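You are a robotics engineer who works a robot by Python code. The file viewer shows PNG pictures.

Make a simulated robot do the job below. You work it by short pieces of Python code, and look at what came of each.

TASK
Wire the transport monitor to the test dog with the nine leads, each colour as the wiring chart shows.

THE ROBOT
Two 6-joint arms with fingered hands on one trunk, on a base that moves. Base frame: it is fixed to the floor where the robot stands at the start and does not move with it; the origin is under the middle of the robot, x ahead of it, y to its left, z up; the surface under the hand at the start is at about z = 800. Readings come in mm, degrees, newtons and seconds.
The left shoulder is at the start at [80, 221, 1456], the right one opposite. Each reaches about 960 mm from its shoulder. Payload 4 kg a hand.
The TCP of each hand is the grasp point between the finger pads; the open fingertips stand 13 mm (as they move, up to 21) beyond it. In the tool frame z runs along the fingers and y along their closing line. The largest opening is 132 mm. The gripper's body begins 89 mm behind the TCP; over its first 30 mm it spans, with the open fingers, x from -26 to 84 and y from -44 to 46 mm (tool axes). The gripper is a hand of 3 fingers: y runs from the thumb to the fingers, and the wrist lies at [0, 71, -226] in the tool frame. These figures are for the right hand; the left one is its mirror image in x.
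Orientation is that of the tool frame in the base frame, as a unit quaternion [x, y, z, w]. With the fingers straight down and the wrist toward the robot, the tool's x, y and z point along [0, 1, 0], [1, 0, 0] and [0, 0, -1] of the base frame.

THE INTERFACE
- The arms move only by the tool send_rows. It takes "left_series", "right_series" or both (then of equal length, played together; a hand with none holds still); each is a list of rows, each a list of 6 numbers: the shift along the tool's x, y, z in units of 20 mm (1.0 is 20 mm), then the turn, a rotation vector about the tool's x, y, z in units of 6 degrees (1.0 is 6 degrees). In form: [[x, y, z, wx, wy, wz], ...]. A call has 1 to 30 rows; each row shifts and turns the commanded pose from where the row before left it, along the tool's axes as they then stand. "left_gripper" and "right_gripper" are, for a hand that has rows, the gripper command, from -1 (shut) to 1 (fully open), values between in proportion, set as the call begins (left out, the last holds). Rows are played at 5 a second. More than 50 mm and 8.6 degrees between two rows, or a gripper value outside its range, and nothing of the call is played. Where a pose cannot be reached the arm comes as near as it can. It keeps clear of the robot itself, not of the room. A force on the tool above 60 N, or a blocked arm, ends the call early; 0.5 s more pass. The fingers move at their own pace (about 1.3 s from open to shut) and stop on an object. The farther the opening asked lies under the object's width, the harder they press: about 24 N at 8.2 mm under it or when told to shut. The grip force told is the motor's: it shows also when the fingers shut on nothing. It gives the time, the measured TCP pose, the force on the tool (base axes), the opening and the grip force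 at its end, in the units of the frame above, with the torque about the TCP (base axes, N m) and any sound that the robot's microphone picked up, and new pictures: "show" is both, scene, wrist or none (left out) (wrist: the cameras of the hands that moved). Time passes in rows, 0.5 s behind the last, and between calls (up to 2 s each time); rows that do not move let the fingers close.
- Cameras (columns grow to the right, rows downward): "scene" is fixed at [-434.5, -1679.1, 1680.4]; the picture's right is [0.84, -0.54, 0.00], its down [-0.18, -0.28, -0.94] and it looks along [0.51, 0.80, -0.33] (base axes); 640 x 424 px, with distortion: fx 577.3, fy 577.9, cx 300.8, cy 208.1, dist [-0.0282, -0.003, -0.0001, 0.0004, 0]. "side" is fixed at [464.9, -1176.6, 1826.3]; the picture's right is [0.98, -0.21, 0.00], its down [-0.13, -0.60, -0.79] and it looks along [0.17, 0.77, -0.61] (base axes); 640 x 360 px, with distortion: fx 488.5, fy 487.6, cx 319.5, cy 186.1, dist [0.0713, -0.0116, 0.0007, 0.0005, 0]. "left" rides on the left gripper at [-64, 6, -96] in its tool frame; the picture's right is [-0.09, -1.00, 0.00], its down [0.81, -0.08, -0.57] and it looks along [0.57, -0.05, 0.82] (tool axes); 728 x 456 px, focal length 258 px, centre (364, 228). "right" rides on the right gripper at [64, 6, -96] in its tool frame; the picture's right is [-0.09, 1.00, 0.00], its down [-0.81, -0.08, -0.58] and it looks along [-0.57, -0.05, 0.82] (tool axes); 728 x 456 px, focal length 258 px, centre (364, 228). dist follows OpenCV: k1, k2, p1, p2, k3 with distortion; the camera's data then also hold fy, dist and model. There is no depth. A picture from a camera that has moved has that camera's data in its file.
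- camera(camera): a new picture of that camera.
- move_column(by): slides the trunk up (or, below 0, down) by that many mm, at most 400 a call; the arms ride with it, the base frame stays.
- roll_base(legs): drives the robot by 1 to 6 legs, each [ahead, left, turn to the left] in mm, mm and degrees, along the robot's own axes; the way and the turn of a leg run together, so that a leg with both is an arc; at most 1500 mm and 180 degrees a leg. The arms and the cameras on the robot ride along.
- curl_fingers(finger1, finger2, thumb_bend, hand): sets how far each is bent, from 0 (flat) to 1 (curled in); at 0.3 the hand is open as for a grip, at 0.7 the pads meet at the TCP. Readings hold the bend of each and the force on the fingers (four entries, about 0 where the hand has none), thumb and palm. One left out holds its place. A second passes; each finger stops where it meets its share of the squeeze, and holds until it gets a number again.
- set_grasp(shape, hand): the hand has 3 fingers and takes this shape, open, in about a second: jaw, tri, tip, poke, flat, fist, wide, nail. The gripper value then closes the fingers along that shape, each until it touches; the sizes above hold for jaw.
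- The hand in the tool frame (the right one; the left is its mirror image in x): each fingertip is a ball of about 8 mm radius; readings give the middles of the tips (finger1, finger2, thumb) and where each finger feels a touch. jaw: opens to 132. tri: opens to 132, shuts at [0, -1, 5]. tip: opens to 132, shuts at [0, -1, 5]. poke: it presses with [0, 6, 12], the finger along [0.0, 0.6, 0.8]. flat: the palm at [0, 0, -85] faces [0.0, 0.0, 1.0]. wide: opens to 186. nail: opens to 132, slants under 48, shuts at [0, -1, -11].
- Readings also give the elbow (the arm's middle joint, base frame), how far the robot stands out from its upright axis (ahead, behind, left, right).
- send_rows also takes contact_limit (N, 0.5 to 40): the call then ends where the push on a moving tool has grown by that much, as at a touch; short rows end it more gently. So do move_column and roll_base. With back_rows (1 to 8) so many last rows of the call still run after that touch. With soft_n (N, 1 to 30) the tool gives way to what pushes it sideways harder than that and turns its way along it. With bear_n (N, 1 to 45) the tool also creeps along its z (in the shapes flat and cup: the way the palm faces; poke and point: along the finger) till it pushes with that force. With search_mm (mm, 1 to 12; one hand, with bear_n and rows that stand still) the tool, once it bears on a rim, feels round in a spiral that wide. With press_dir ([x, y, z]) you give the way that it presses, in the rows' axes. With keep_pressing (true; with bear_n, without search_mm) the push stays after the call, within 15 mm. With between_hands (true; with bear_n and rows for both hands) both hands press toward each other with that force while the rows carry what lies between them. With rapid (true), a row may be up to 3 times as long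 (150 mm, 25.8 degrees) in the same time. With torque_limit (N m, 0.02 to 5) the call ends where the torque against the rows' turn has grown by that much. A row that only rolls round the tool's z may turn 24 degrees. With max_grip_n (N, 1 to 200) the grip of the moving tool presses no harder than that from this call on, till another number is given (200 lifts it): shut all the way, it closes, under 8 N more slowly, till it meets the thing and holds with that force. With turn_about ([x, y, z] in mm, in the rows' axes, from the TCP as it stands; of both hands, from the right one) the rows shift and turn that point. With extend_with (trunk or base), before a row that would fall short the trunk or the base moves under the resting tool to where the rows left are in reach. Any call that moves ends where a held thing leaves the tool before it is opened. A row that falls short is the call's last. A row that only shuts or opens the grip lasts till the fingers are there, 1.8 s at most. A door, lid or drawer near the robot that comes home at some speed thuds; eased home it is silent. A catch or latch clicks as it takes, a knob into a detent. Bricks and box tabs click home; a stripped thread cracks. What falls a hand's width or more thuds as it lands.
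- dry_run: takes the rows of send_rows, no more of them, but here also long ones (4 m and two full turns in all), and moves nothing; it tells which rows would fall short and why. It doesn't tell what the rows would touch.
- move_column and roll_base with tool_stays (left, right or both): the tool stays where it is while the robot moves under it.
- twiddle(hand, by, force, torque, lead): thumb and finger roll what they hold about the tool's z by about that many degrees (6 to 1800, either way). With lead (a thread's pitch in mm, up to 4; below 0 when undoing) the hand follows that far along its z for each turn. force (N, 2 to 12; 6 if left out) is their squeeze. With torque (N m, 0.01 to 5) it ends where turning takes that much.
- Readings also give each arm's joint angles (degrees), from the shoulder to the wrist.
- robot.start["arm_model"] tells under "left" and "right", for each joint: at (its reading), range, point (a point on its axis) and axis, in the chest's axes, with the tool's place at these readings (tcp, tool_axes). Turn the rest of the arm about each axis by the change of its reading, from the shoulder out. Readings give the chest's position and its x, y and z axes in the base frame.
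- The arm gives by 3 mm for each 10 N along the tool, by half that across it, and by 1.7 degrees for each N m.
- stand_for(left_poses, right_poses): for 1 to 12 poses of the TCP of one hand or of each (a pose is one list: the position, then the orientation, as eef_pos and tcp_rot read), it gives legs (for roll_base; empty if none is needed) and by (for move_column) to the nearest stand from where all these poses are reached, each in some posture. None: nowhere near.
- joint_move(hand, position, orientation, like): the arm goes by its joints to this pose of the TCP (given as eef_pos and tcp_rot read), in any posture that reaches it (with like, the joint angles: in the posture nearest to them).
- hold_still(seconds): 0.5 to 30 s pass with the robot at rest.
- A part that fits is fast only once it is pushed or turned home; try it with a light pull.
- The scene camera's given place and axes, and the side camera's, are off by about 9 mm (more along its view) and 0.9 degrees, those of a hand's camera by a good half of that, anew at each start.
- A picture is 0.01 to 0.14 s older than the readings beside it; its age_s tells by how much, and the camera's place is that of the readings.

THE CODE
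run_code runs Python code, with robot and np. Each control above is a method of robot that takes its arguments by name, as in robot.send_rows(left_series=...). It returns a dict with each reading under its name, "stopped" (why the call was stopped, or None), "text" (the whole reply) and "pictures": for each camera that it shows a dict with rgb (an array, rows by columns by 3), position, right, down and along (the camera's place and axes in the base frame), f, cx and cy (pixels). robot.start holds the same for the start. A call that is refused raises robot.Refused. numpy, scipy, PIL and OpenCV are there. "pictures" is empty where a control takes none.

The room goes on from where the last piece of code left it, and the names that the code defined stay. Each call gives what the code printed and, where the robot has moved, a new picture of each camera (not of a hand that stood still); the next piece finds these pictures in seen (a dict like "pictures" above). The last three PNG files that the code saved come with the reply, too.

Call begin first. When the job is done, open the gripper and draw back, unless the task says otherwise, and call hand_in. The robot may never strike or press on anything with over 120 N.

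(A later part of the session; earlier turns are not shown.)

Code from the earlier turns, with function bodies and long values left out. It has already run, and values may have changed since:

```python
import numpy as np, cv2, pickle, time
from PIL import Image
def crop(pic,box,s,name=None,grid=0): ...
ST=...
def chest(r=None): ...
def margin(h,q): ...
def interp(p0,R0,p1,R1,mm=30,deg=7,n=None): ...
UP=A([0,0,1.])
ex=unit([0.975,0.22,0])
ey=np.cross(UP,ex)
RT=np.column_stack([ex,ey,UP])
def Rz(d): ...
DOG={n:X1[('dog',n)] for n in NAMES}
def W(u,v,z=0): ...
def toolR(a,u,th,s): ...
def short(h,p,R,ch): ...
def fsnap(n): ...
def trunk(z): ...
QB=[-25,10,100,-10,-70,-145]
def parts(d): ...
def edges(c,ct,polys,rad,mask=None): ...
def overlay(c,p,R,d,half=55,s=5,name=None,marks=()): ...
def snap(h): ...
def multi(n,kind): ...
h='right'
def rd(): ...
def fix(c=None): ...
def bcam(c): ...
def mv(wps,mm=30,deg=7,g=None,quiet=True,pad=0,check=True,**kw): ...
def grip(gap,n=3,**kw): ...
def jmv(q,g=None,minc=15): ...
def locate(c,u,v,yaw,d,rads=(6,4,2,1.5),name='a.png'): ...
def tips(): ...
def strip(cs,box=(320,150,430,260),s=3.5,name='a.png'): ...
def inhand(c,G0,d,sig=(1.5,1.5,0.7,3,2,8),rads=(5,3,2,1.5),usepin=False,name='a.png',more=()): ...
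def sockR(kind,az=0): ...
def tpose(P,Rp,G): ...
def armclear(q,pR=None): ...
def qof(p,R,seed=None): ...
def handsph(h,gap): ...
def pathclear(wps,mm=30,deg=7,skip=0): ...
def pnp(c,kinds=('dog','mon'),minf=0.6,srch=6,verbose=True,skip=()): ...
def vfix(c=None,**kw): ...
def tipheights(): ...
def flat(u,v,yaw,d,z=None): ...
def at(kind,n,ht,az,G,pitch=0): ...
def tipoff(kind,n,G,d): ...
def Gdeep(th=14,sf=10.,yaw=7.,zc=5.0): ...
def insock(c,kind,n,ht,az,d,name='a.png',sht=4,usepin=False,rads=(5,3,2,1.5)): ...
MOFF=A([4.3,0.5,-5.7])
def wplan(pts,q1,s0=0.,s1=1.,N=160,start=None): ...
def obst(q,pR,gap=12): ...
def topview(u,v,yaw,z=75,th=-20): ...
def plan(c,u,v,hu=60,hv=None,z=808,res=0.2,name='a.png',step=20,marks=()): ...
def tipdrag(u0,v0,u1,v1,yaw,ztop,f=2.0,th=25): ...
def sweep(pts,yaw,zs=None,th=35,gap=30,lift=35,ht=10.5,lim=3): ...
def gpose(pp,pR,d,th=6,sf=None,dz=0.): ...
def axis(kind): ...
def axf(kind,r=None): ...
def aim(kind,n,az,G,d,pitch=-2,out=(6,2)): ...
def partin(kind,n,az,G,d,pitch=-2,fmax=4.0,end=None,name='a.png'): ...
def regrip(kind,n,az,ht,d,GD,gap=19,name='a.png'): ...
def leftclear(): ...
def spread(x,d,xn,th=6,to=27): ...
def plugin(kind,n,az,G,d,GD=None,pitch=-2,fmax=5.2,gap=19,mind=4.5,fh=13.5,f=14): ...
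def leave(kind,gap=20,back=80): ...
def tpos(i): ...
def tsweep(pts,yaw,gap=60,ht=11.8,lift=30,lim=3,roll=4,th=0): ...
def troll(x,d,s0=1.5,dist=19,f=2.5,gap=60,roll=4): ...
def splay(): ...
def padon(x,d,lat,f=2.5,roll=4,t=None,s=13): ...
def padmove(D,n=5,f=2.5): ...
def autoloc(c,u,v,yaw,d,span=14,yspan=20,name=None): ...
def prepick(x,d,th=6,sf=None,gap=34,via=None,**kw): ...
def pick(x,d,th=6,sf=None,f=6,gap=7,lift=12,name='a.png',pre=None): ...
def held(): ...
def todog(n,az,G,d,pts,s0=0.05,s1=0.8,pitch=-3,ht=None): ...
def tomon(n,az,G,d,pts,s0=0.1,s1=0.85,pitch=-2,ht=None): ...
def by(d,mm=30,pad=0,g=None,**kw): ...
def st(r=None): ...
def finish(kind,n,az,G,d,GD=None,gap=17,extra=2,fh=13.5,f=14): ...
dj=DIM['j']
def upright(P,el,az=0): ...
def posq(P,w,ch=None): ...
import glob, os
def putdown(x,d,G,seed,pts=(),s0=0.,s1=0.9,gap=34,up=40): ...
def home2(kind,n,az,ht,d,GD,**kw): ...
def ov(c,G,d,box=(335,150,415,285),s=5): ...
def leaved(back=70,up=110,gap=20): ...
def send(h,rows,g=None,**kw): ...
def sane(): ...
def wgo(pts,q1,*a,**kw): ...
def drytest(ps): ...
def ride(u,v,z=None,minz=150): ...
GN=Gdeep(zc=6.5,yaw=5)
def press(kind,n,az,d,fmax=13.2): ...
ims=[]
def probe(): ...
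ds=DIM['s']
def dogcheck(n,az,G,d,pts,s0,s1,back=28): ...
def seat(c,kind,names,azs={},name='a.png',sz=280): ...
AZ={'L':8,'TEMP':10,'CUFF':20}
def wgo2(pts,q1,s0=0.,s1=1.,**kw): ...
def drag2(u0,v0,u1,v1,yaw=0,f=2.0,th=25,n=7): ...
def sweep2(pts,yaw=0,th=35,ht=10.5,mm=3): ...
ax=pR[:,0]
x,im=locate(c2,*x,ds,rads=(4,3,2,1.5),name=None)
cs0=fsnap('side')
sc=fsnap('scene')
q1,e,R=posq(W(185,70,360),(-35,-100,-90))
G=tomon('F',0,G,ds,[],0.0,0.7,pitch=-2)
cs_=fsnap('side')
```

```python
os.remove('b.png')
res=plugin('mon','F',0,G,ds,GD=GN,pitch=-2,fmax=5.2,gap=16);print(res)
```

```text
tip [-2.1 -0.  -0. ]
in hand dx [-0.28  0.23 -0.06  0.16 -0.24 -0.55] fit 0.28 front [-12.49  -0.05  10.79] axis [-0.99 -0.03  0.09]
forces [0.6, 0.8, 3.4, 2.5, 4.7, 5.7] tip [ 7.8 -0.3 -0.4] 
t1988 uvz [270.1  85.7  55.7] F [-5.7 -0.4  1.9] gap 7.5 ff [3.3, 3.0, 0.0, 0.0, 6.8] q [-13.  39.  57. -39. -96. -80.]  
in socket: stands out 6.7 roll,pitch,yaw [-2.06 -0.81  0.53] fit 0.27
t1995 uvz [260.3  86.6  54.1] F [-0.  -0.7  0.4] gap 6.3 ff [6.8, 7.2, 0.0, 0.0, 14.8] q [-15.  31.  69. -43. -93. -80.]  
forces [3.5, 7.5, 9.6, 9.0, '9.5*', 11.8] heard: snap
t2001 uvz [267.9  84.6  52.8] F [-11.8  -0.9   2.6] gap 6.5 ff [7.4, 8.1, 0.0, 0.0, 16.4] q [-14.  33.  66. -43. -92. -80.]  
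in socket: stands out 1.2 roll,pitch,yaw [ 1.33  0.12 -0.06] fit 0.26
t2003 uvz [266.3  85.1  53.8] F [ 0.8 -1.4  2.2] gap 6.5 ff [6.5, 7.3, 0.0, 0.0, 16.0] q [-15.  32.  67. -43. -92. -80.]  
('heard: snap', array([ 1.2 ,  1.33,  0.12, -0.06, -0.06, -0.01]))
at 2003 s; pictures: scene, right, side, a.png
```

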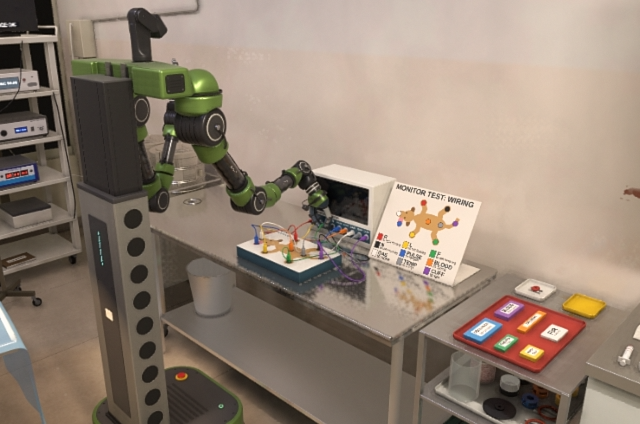

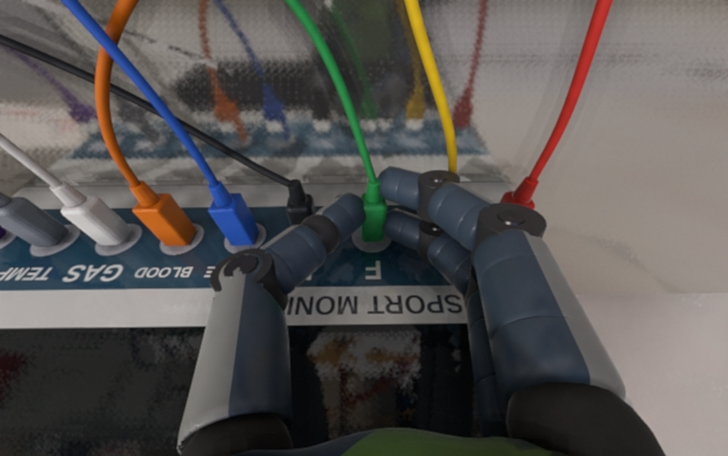

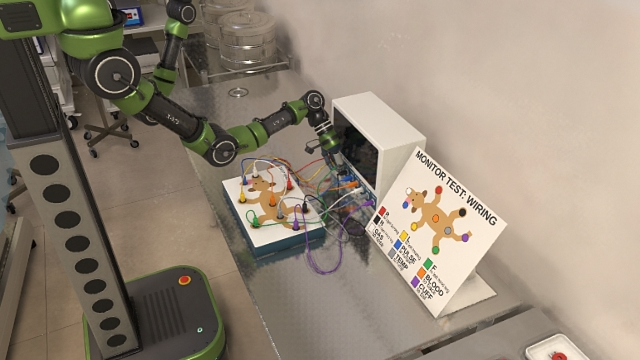

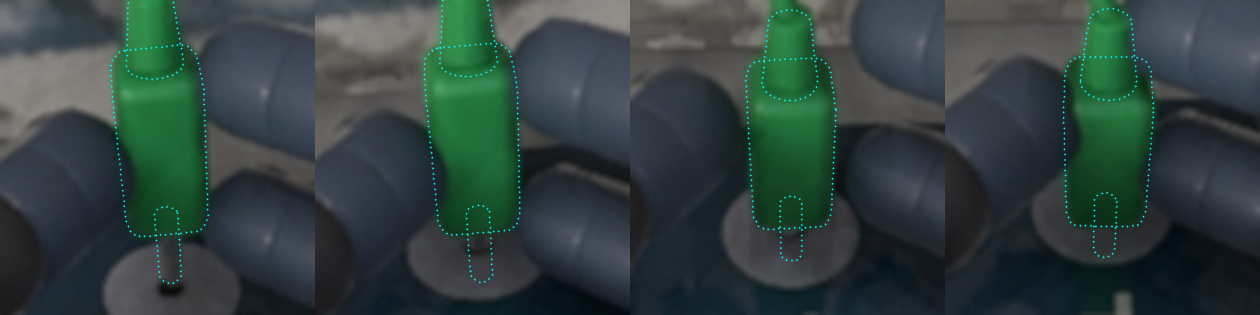

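```python
press('mon','F',0,ds)
grip(16,5,max_grip_n=200);sane();p,R=ST.B
mv((p-R[:,2]*45,R),mm=12,pad=2);st();grip(100,7)
pics={}
c=vfix();pics['left']=c;seat(c,'mon',['R','L','F','N','PULSE'],name='a.png')
```

```text
[(5.7, 24.2), (7.6, 24.3, ''), (9.4, 24.5, ''), (11.2, 24.6, ''), (12.9, 25.0, ''), (15.3, 25.4, '')]
t2011 uvz [265.6  84.7  53.6] F [ 0.1 -1.  -0.3] gap 6.9 ff [6.7, 7.4, 0.0, 0.0, 15.6] q [-15.  32.  67. -43. -92. -80.]  
t2014 uvz [255.4  86.5  97.1] F [-0.4  0.   0.6] gap 14.2 ff [0.0, 0.1, 0.1, 0.0, 0.0] q [-15.  31.  76. -43. -98. -85.]  
pnp ['mR', 'mL', 'mF', 'mN', 'mBLOOD', 'mGAS', 'mTEMP', 'mCUFF'] shift [-0.7  1.1 -0. ] [0.03 0.03 0.05] maxres 0.35
R in socket: stands out 1.2 roll,pitch,yaw [ 0.68 -0.3  -0.65] fit 0.27
L in socket: stands out 1.5 roll,pitch,yaw [-3.24  0.12 -1.08] fit 0.25
F in socket: stands out 1.3 roll,pitch,yaw [ 0.25  0.07 -0.43] fit 0.23
N in socket: stands out 1.1 roll,pitch,yaw [-3.47 -0.32  1.02] fit 0.29
PULSE in socket: stands out 0.7 roll,pitch,yaw [-0.58 -0.39  0.41] fit 0.23
at 2016 s; pictures: scene, right, side, a.png
```

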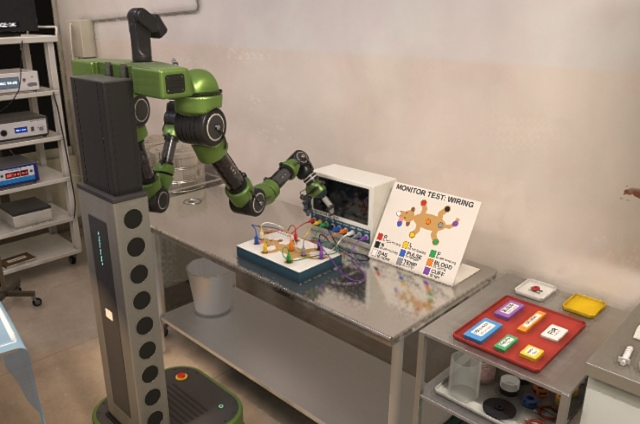

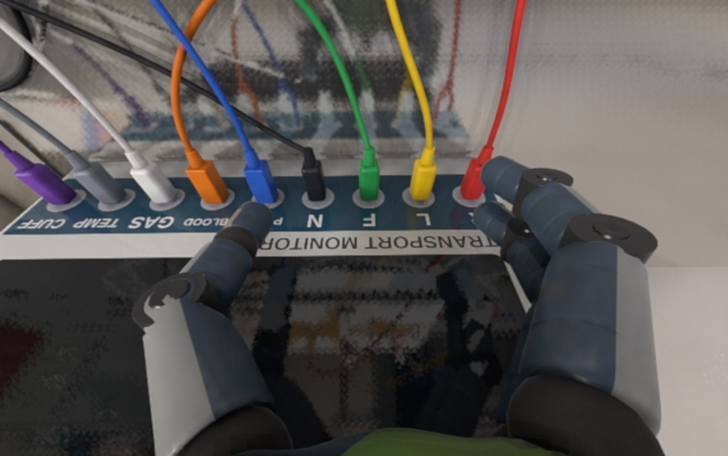

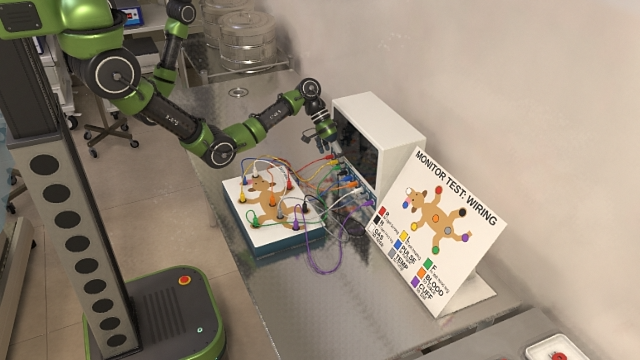

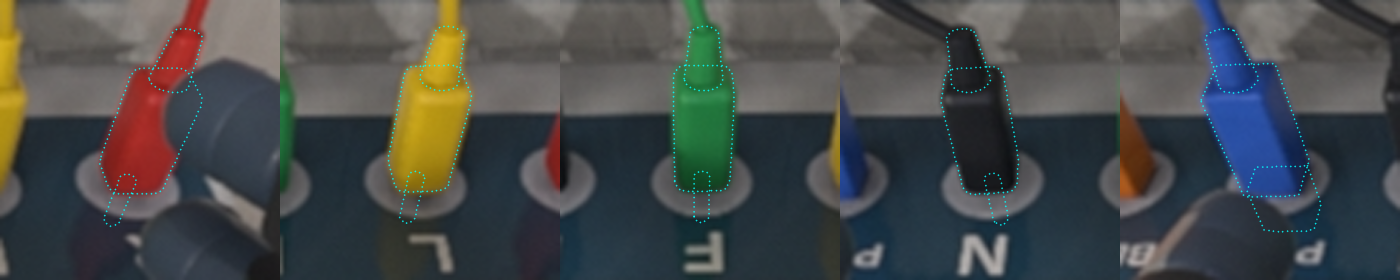

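```python
p,R=ST.B;wp=[(p-ex*6+UP*8,R),(p-ex*6+UP*8-ey*155,R)];pathclear(wp)
t=drytest(interp(p,R,*wp[0],15)+interp(*wp[0],*wp[1],15));assert 'every row' in t
mv(wp,mm=10,pad=3,contact_limit=4);st()
c=vfix();seat(c,'mon',['PULSE','BLOOD','GAS','TEMP','CUFF'],name='a.png')
```

```text
path: clearance (22.1, 'mon', 'hand10') joint margin 15 end q [  1.  27.  84. -39. -91. -99.]
t2023 uvz [249.4 -68.  105.9] F [ 0.1 -0.1  0.2] gap 98.6 ff [0.0, 0.0, 0.0, 0.0, 0.0] q [  1.  27.  83. -39. -91. -99.]  
pnp ['mR', 'mL', 'mBLOOD', 'mGAS', 'mTEMP', 'mCUFF'] shift [-0.3  1.6  0.2] [0.02 0.01 0.04] maxres 0.21
PULSE in socket: stands out 0.4 roll,pitch,yaw [-1.89 -0.28 -0.34] fit 0.31
BLOOD in socket: stands out 1.0 roll,pitch,yaw [-1.62 -0.57 -1.35] fit 0.28
GAS in socket: stands out 1.5 roll,pitch,yaw [-5.78 -0.49 -0.87] fit 0.30
TEMP in socket: stands out 1.8 roll,pitch,yaw [ 2.98 -0.1  -0.54] fit 0.35
CUFF in socket: stands out 1.4 roll,pitch,yaw [-2.9  -0.05 -0.22] fit 0.23
at 2023 s; pictures: scene, right, side, a.png
```

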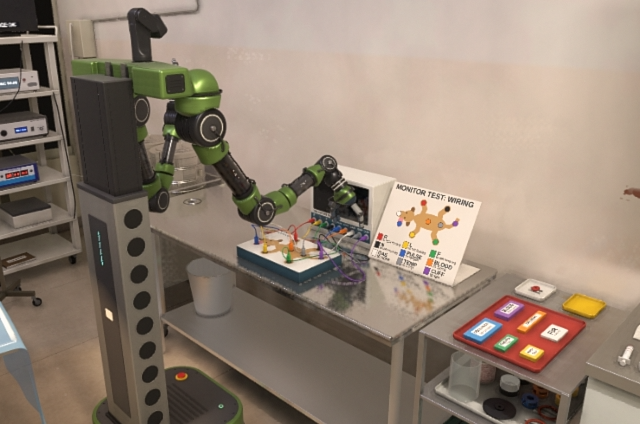

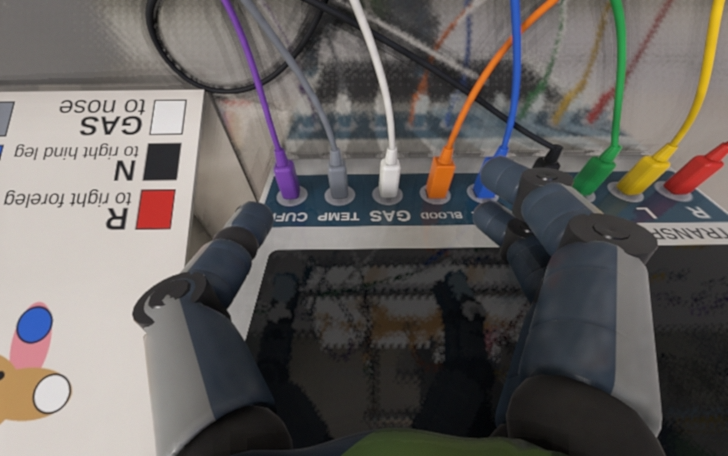

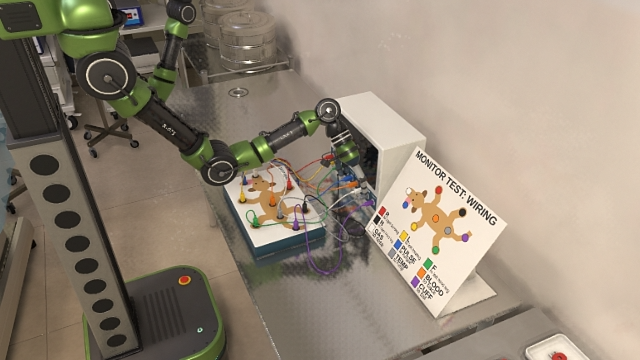

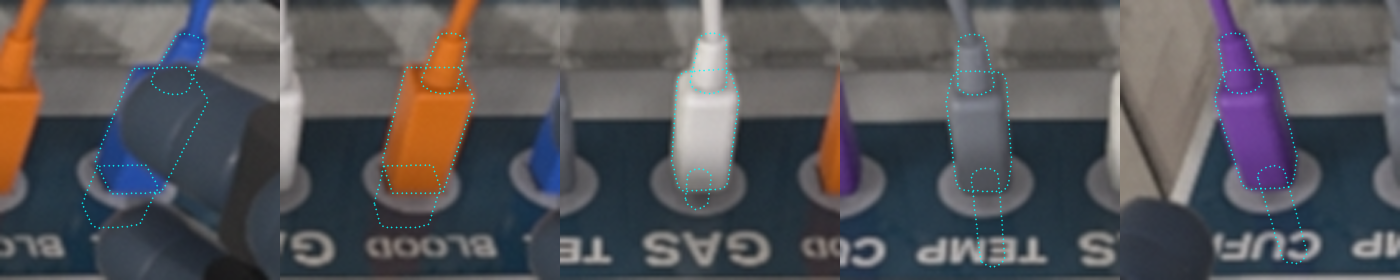

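```python
p,R=ST.B;mv([(p-R[:,2]*40-ex*25,R)],mm=12,pad=1);sane()
q1,e,R=posq(W(170,-110,270),(-25,-88,-130));wgo2([ST.B[0]+UP*60-ex*20],q1,0.1,1,gap=100)
ride(-520,-150,1400)
p,R=W(120,-160,160),Rz(15)@toolR(ey,UP,15,-1);print(short(h,p-MOFF,R,chest()));q1=qof(p,R,QB)
wgo2([W(110,-260,230)],q1,gap=100);c=vfix();st()
ims=[]
for n,dd,az_ in(('N',ds,0),('R',ds,0),('TEMP',dj,10),('CUFF',dj,20)):
    Rp=sockR('dog',az_);ims.append(overlay(c,DOG[n]+UP*0.7,Rp,dd,half=28,s=6))
    print(n,end=' ');insock(c,'dog',n,0.7,az_,dd,name=None,sht=2,rads=(2,1.5))
Image.fromarray(np.hstack(ims)).save('a.png')
```

```text
wgo clearance (64.2, 'mon', 'hand10') (54.3, 'plugL', 'elbow45') min|j5| 88 elbow z 1009
wgo clearance (64.2, 'mon', 'hand10') (54.3, 'plugL', 'elbow45') min|j5| 88 elbow z 1009
base [-518.43 -147.71   -0.42]  

Traceback (most recent call last):
  File "code212", line 4, in <module>
    p,R=W(120,-160,160),Rz(15)@toolR(ey,UP,15,-1);print(short(h,p-MOFF,R,chest()));q1=qof(p,R,QB)
                                                                                      ~~~^^^^^^^^
RuntimeError: no ik [ -15.51   25.46   88.99   11.99  -73.84 -172.  ] 5.9
at 2031 s; pictures: scene, right, left, side
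```

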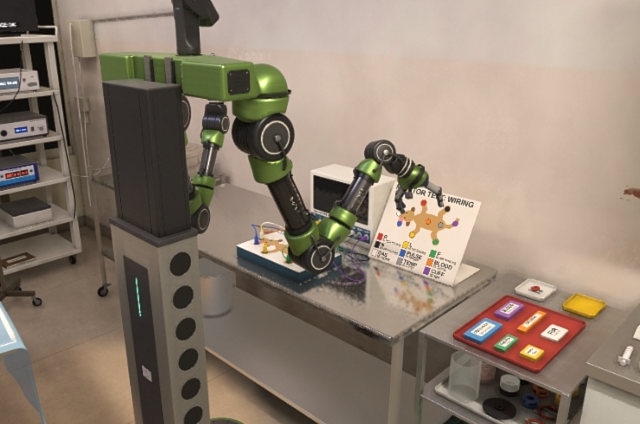

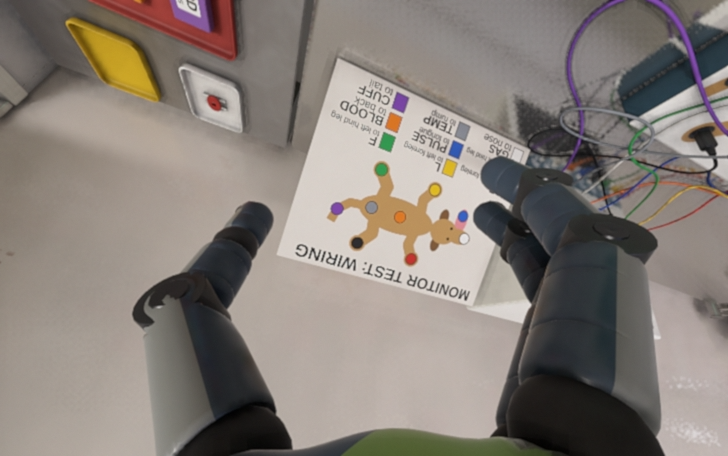

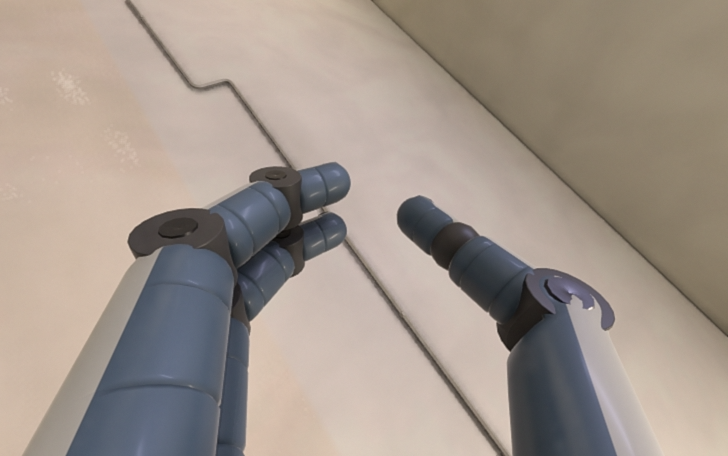

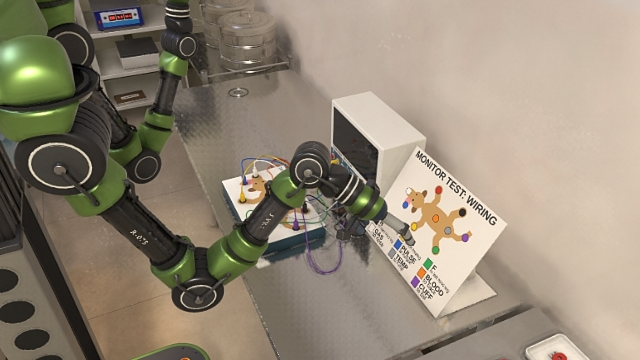

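```python
try:
    p,R=W(120,-160,170),Rz(-10)@toolR(ey,UP,15,-1)
    q1=qof(p,R,QB)
    print(q1)
    wgo2([W(110,-260,240)],q1,gap=100)
    c=vfix()
    print(st())
except Exception as e:
    import traceback; traceback.print_exc()
```

```text
[ -19.52   23.52   93.84   -8.12  -75.89 -146.48]
wgo clearance (117.9, 'mon', 'hand20') (37.0, 'plugCUFF', 'hand10') min|j5| 76 elbow z 1045
wgo clearance (117.9, 'mon', 'hand20') (37.0, 'plugCUFF', 'hand10') min|j5| 76 elbow z 1045
pnp ['dR', 'dF', 'dN', 'dGAS', 'dCUFF', 'mCUFF'] shift [-0.1  0.1 -0. ] [ 0.03 -0.01  0.01] maxres 0.35
t2035 uvz [ 120.1 -160.1  172. ] F [ 0.   0.4 -0.4] gap 98.6 ff [0.0, 0.0, 0.0, 0.1, 0.0] q [ -19.   23.   94.   -8.  -76. -146.]  
None
at 2035 s; pictures: scene, right, side
```

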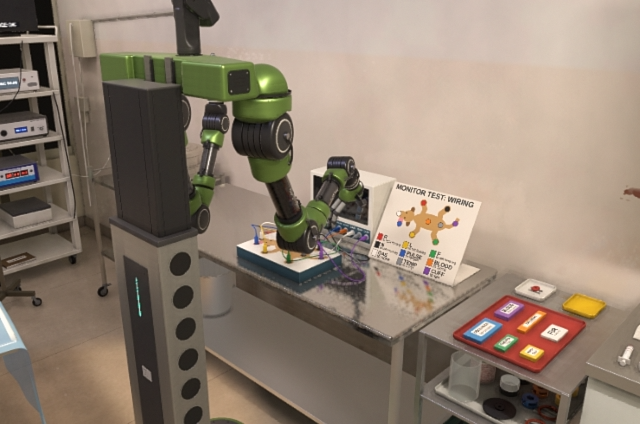

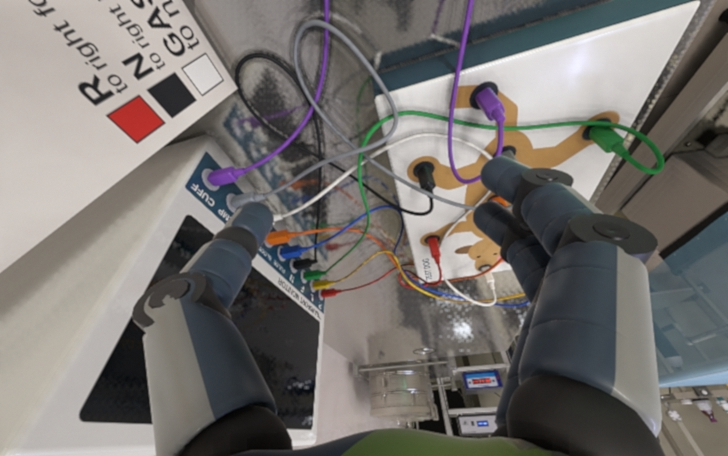

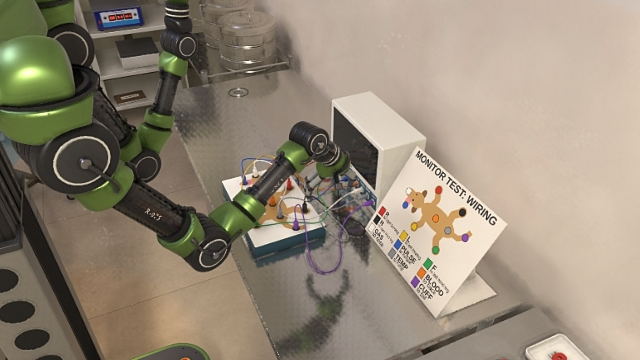

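```python
from PIL import Image
im=seen['right']['rgb']
a=Image.fromarray(im[140:290,385:535]).resize((900,900),Image.LANCZOS)
a=np.array(a).astype(float)/255
a=(a**0.55*255).astype(np.uint8)
Image.fromarray(a).save('nz.png')
```

```text
at 2035 s; pictures: nz.png
```

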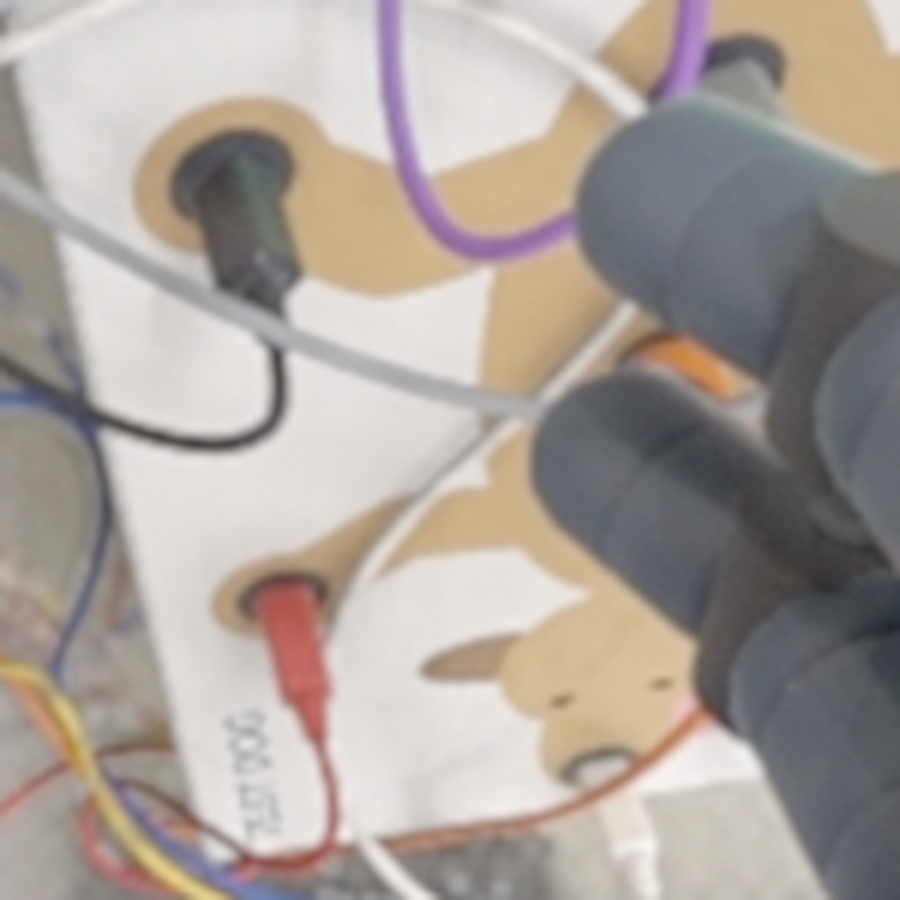

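```python
try:
    seat(c,'dog',['N','R','CUFF','F'],AZ,name='seatN.png',sz=340)
except Exception as e:
    import traceback; traceback.print_exc()
```

```text
N in socket: stands out -0.2 roll,pitch,yaw [ 8.33  0.06 -0.74] fit 0.47
R in socket: stands out 0.5 roll,pitch,yaw [-3.63 -0.06 -0.13] fit 0.26
CUFF in socket: stands out 0.6 roll,pitch,yaw [-7.55  0.85  0.02] fit 0.23
F in socket: stands out 0.4 roll,pitch,yaw [-5.12  0.75  0.99] fit 0.36
at 2035 s; pictures: seatN.png
```

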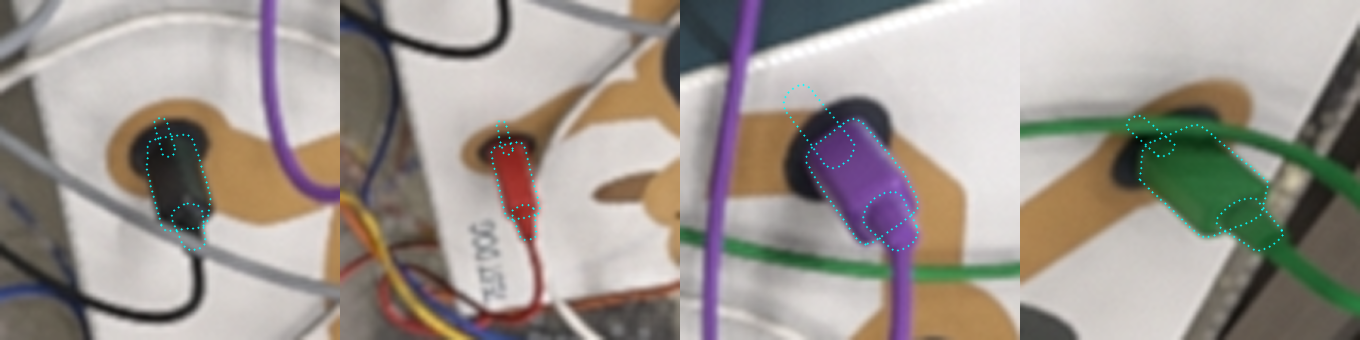

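```python
try:
    p,R=W(40,-300,300),Rz(-10)@toolR(ey,UP,15,-1)
    q1=qof(p,R,QB)
    print(q1)
    wgo2([W(110,-230,245)],q1,gap=100)
    st()
    grip(132,6,max_grip_n=200)
    st()
except Exception as e:
    import traceback; traceback.print_exc()
```

```text
[  -4.12   21.5   123.67    2.46 -103.04 -159.43]
wgo clearance (110.2, 'mon', 'hand20') (39.4, 'plugCUFF', 'hand10') min|j5| 76 elbow z 1065
wgo clearance (110.2, 'mon', 'hand20') (39.4, 'plugCUFF', 'hand10') min|j5| 76 elbow z 1065
t2037 uvz [  39.5 -301.4  299.4] F [-0.4  0.1 -0.4] gap 98.6 ff [0.0, 0.1, 0.0, 0.1, 0.0] q [  -4.   21.  124.    3. -103. -160.]  
t2039 uvz [  39.4 -300.9  299.6] F [ 0.  -0.   0.1] gap 131.0 ff [0.0, 0.0, 0.1, 0.1, 0.1] q [  -4.   21.  124.    3. -103. -160.]
at 2039 s; pictures: scene, right, side
```

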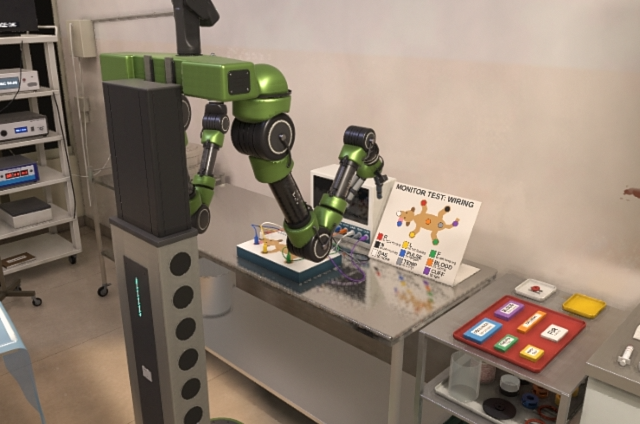

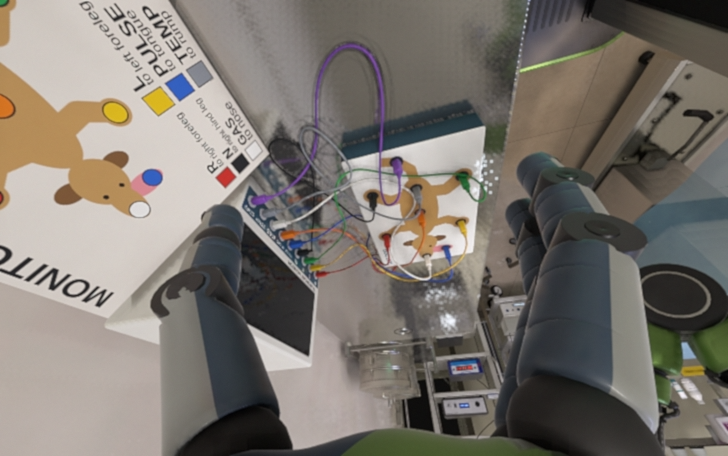

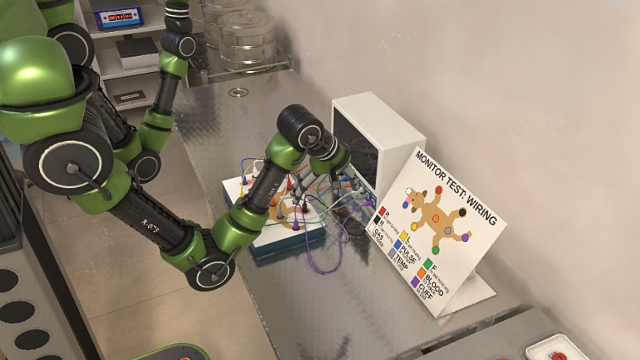

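```python
try:
    ride(-610,-150,1450)
    st()
    r=robot.hold_still(seconds=3)
    print(r['text'][:900])
    s=robot.camera(camera='side')['pictures']['side']['rgb']
    Image.fromarray(s[110:340,200:520]).resize((1280,920),Image.LANCZOS).save('final_side.png')
    s=robot.camera(camera='right')['pictures']['right']['rgb']
    Image.fromarray(s[40:340,170:520]).resize((1225,1050),Image.LANCZOS).save('final_hand.png')
except Exception as e:
    import traceback; traceback.print_exc()
```

```text
base [-612.01 -154.48   -0.42]  
t2042 uvz [ -50.3 -302.3  350.8] F [ 0.5 -0.9 -0.1] gap 131.0 ff [0.1, 0.0, 0.0, 0.0, 0.0] q [  -4.   21.  124.    3. -102. -160.]  
clock: 2045.1
left_eef_pos: [334.6, 248.8, 1568.4]
left_tcp_rot: [-0.396, 0.093, -0.082, 0.91]
left_wrist_force: [0.0, 0.4, -0.6]
left_mean force: [0.06, 0.21, 0.16]
left_ft_torque: [0.02, -0.02, 0.0]
left_finger_gap: 20.2
left_grasp_force: 0.0
left_shape: jaw
left_bend: [0.64, 0.64, 0.64]
left_finger forces: [0.1, 0.0, 0.0, 0.0, 0.1, 0.0]
left_fingertips: [[-11.4, 18.3, 4.8], [12.2, 18.1, 4.8], [-0.2, -19.3, 4.6]]
left_joint angles: [24.9, 9.9, 0.0, 140.4, 1.2, 20.0, 138.6]
left_elbow: [122.4, 16.8, 1092.2]
right_eef_pos: [587.1, -308.1, 1153.1]
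right_tcp_rot: [0.718, -0.684, -0.094, -0.089]
right_wrist_force: [0.8, -0.1, 0.3]
right_mean force: [0.08, 0.07, 0.11]
right_ft_torque: [-0.01, -0.01, 0.0]
right_finger_gap: 131.0
right_grasp_force: 0.1
right_shape: jaw
right_bend: [0.3, 0.3, 0.3]
right_finger forces: [0.0, 0.0, 0.1, 0.0, 0.0, 0.0]
right_fingertips: [[11.9, 74.0, 6.3], [-11.8,
at 2045 s; pictures: scene, right, left, side, final_side.png, final_hand.png
```

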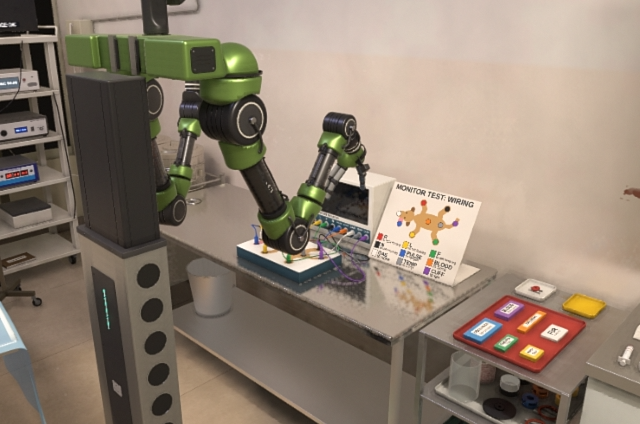

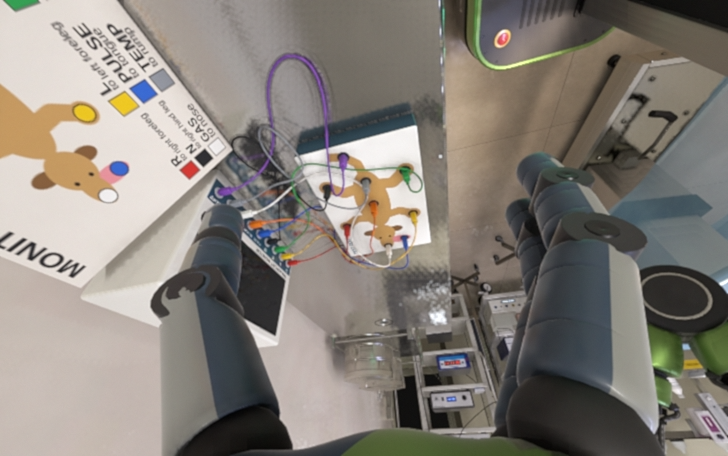

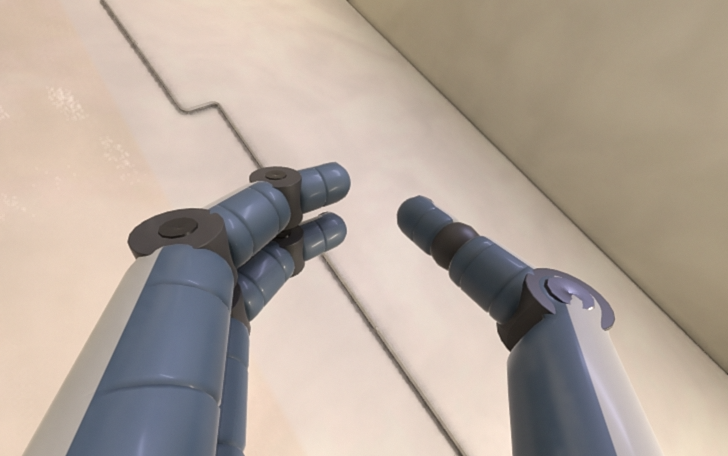

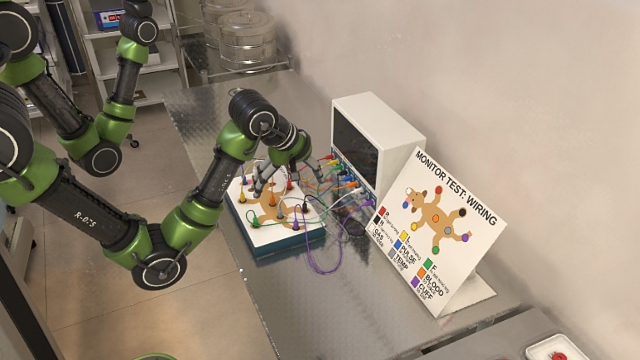

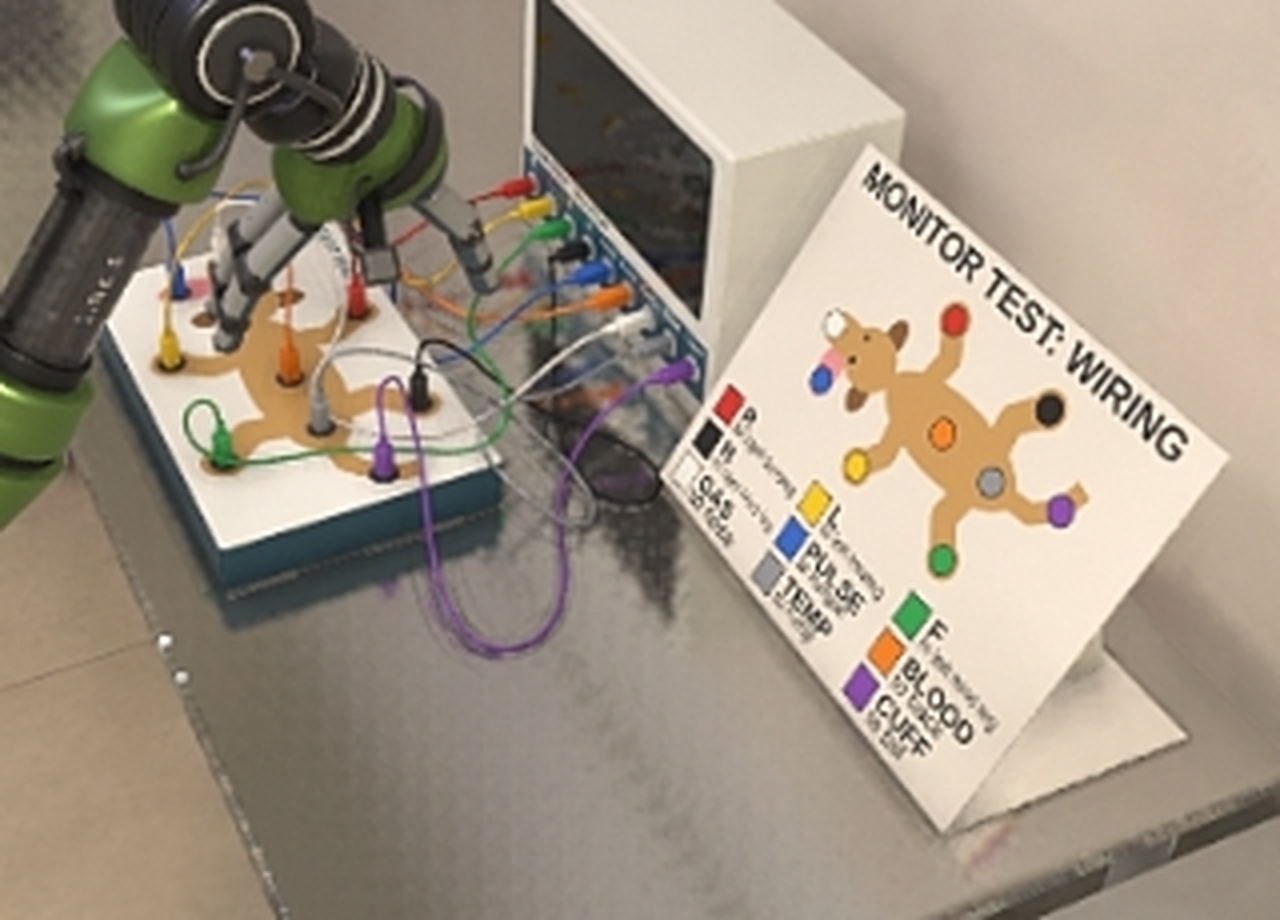

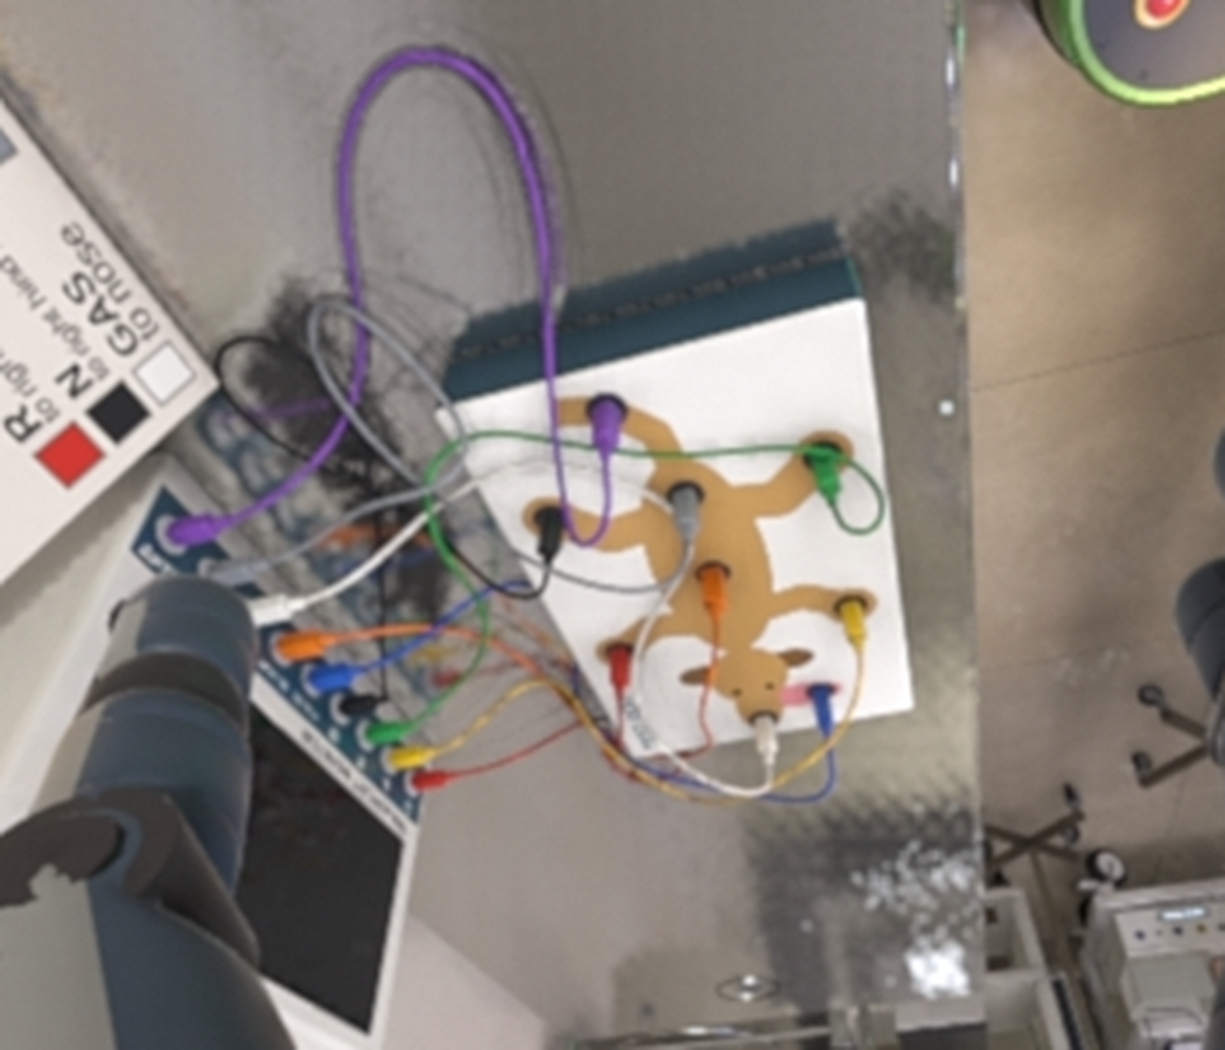

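```python
r=robot.send_rows(left_series=[[0,0,0,0,0,0]]*7,left_gripper=1.0)
print(r['stopped'],r['left_finger_gap'],r['right_finger_gap'],r['left_wrist_force'],r['right_wrist_force'])
```

```text
None 131.3 131.0 [0.6, 0.0, -0.6] [-0.4, -0.1, -0.4]
at 2048 s; pictures: scene, left, side
```

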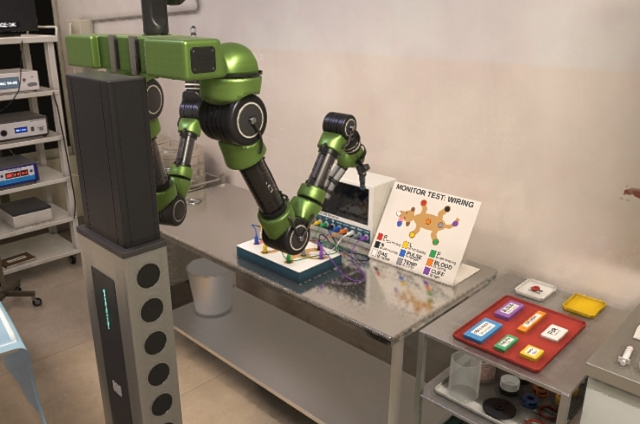

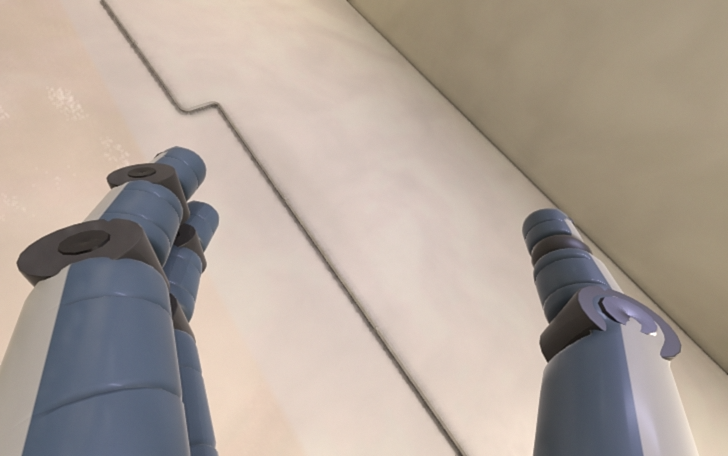

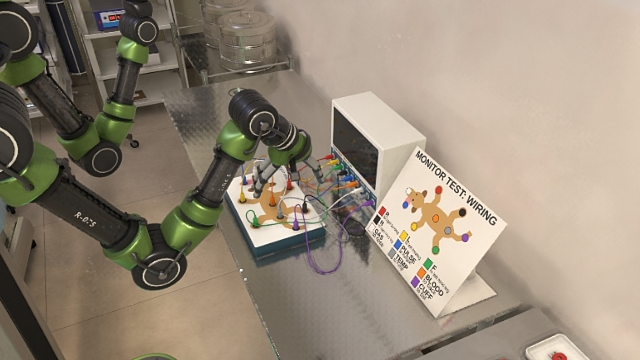

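Request:
hand_in()

```text
Handed in.
```

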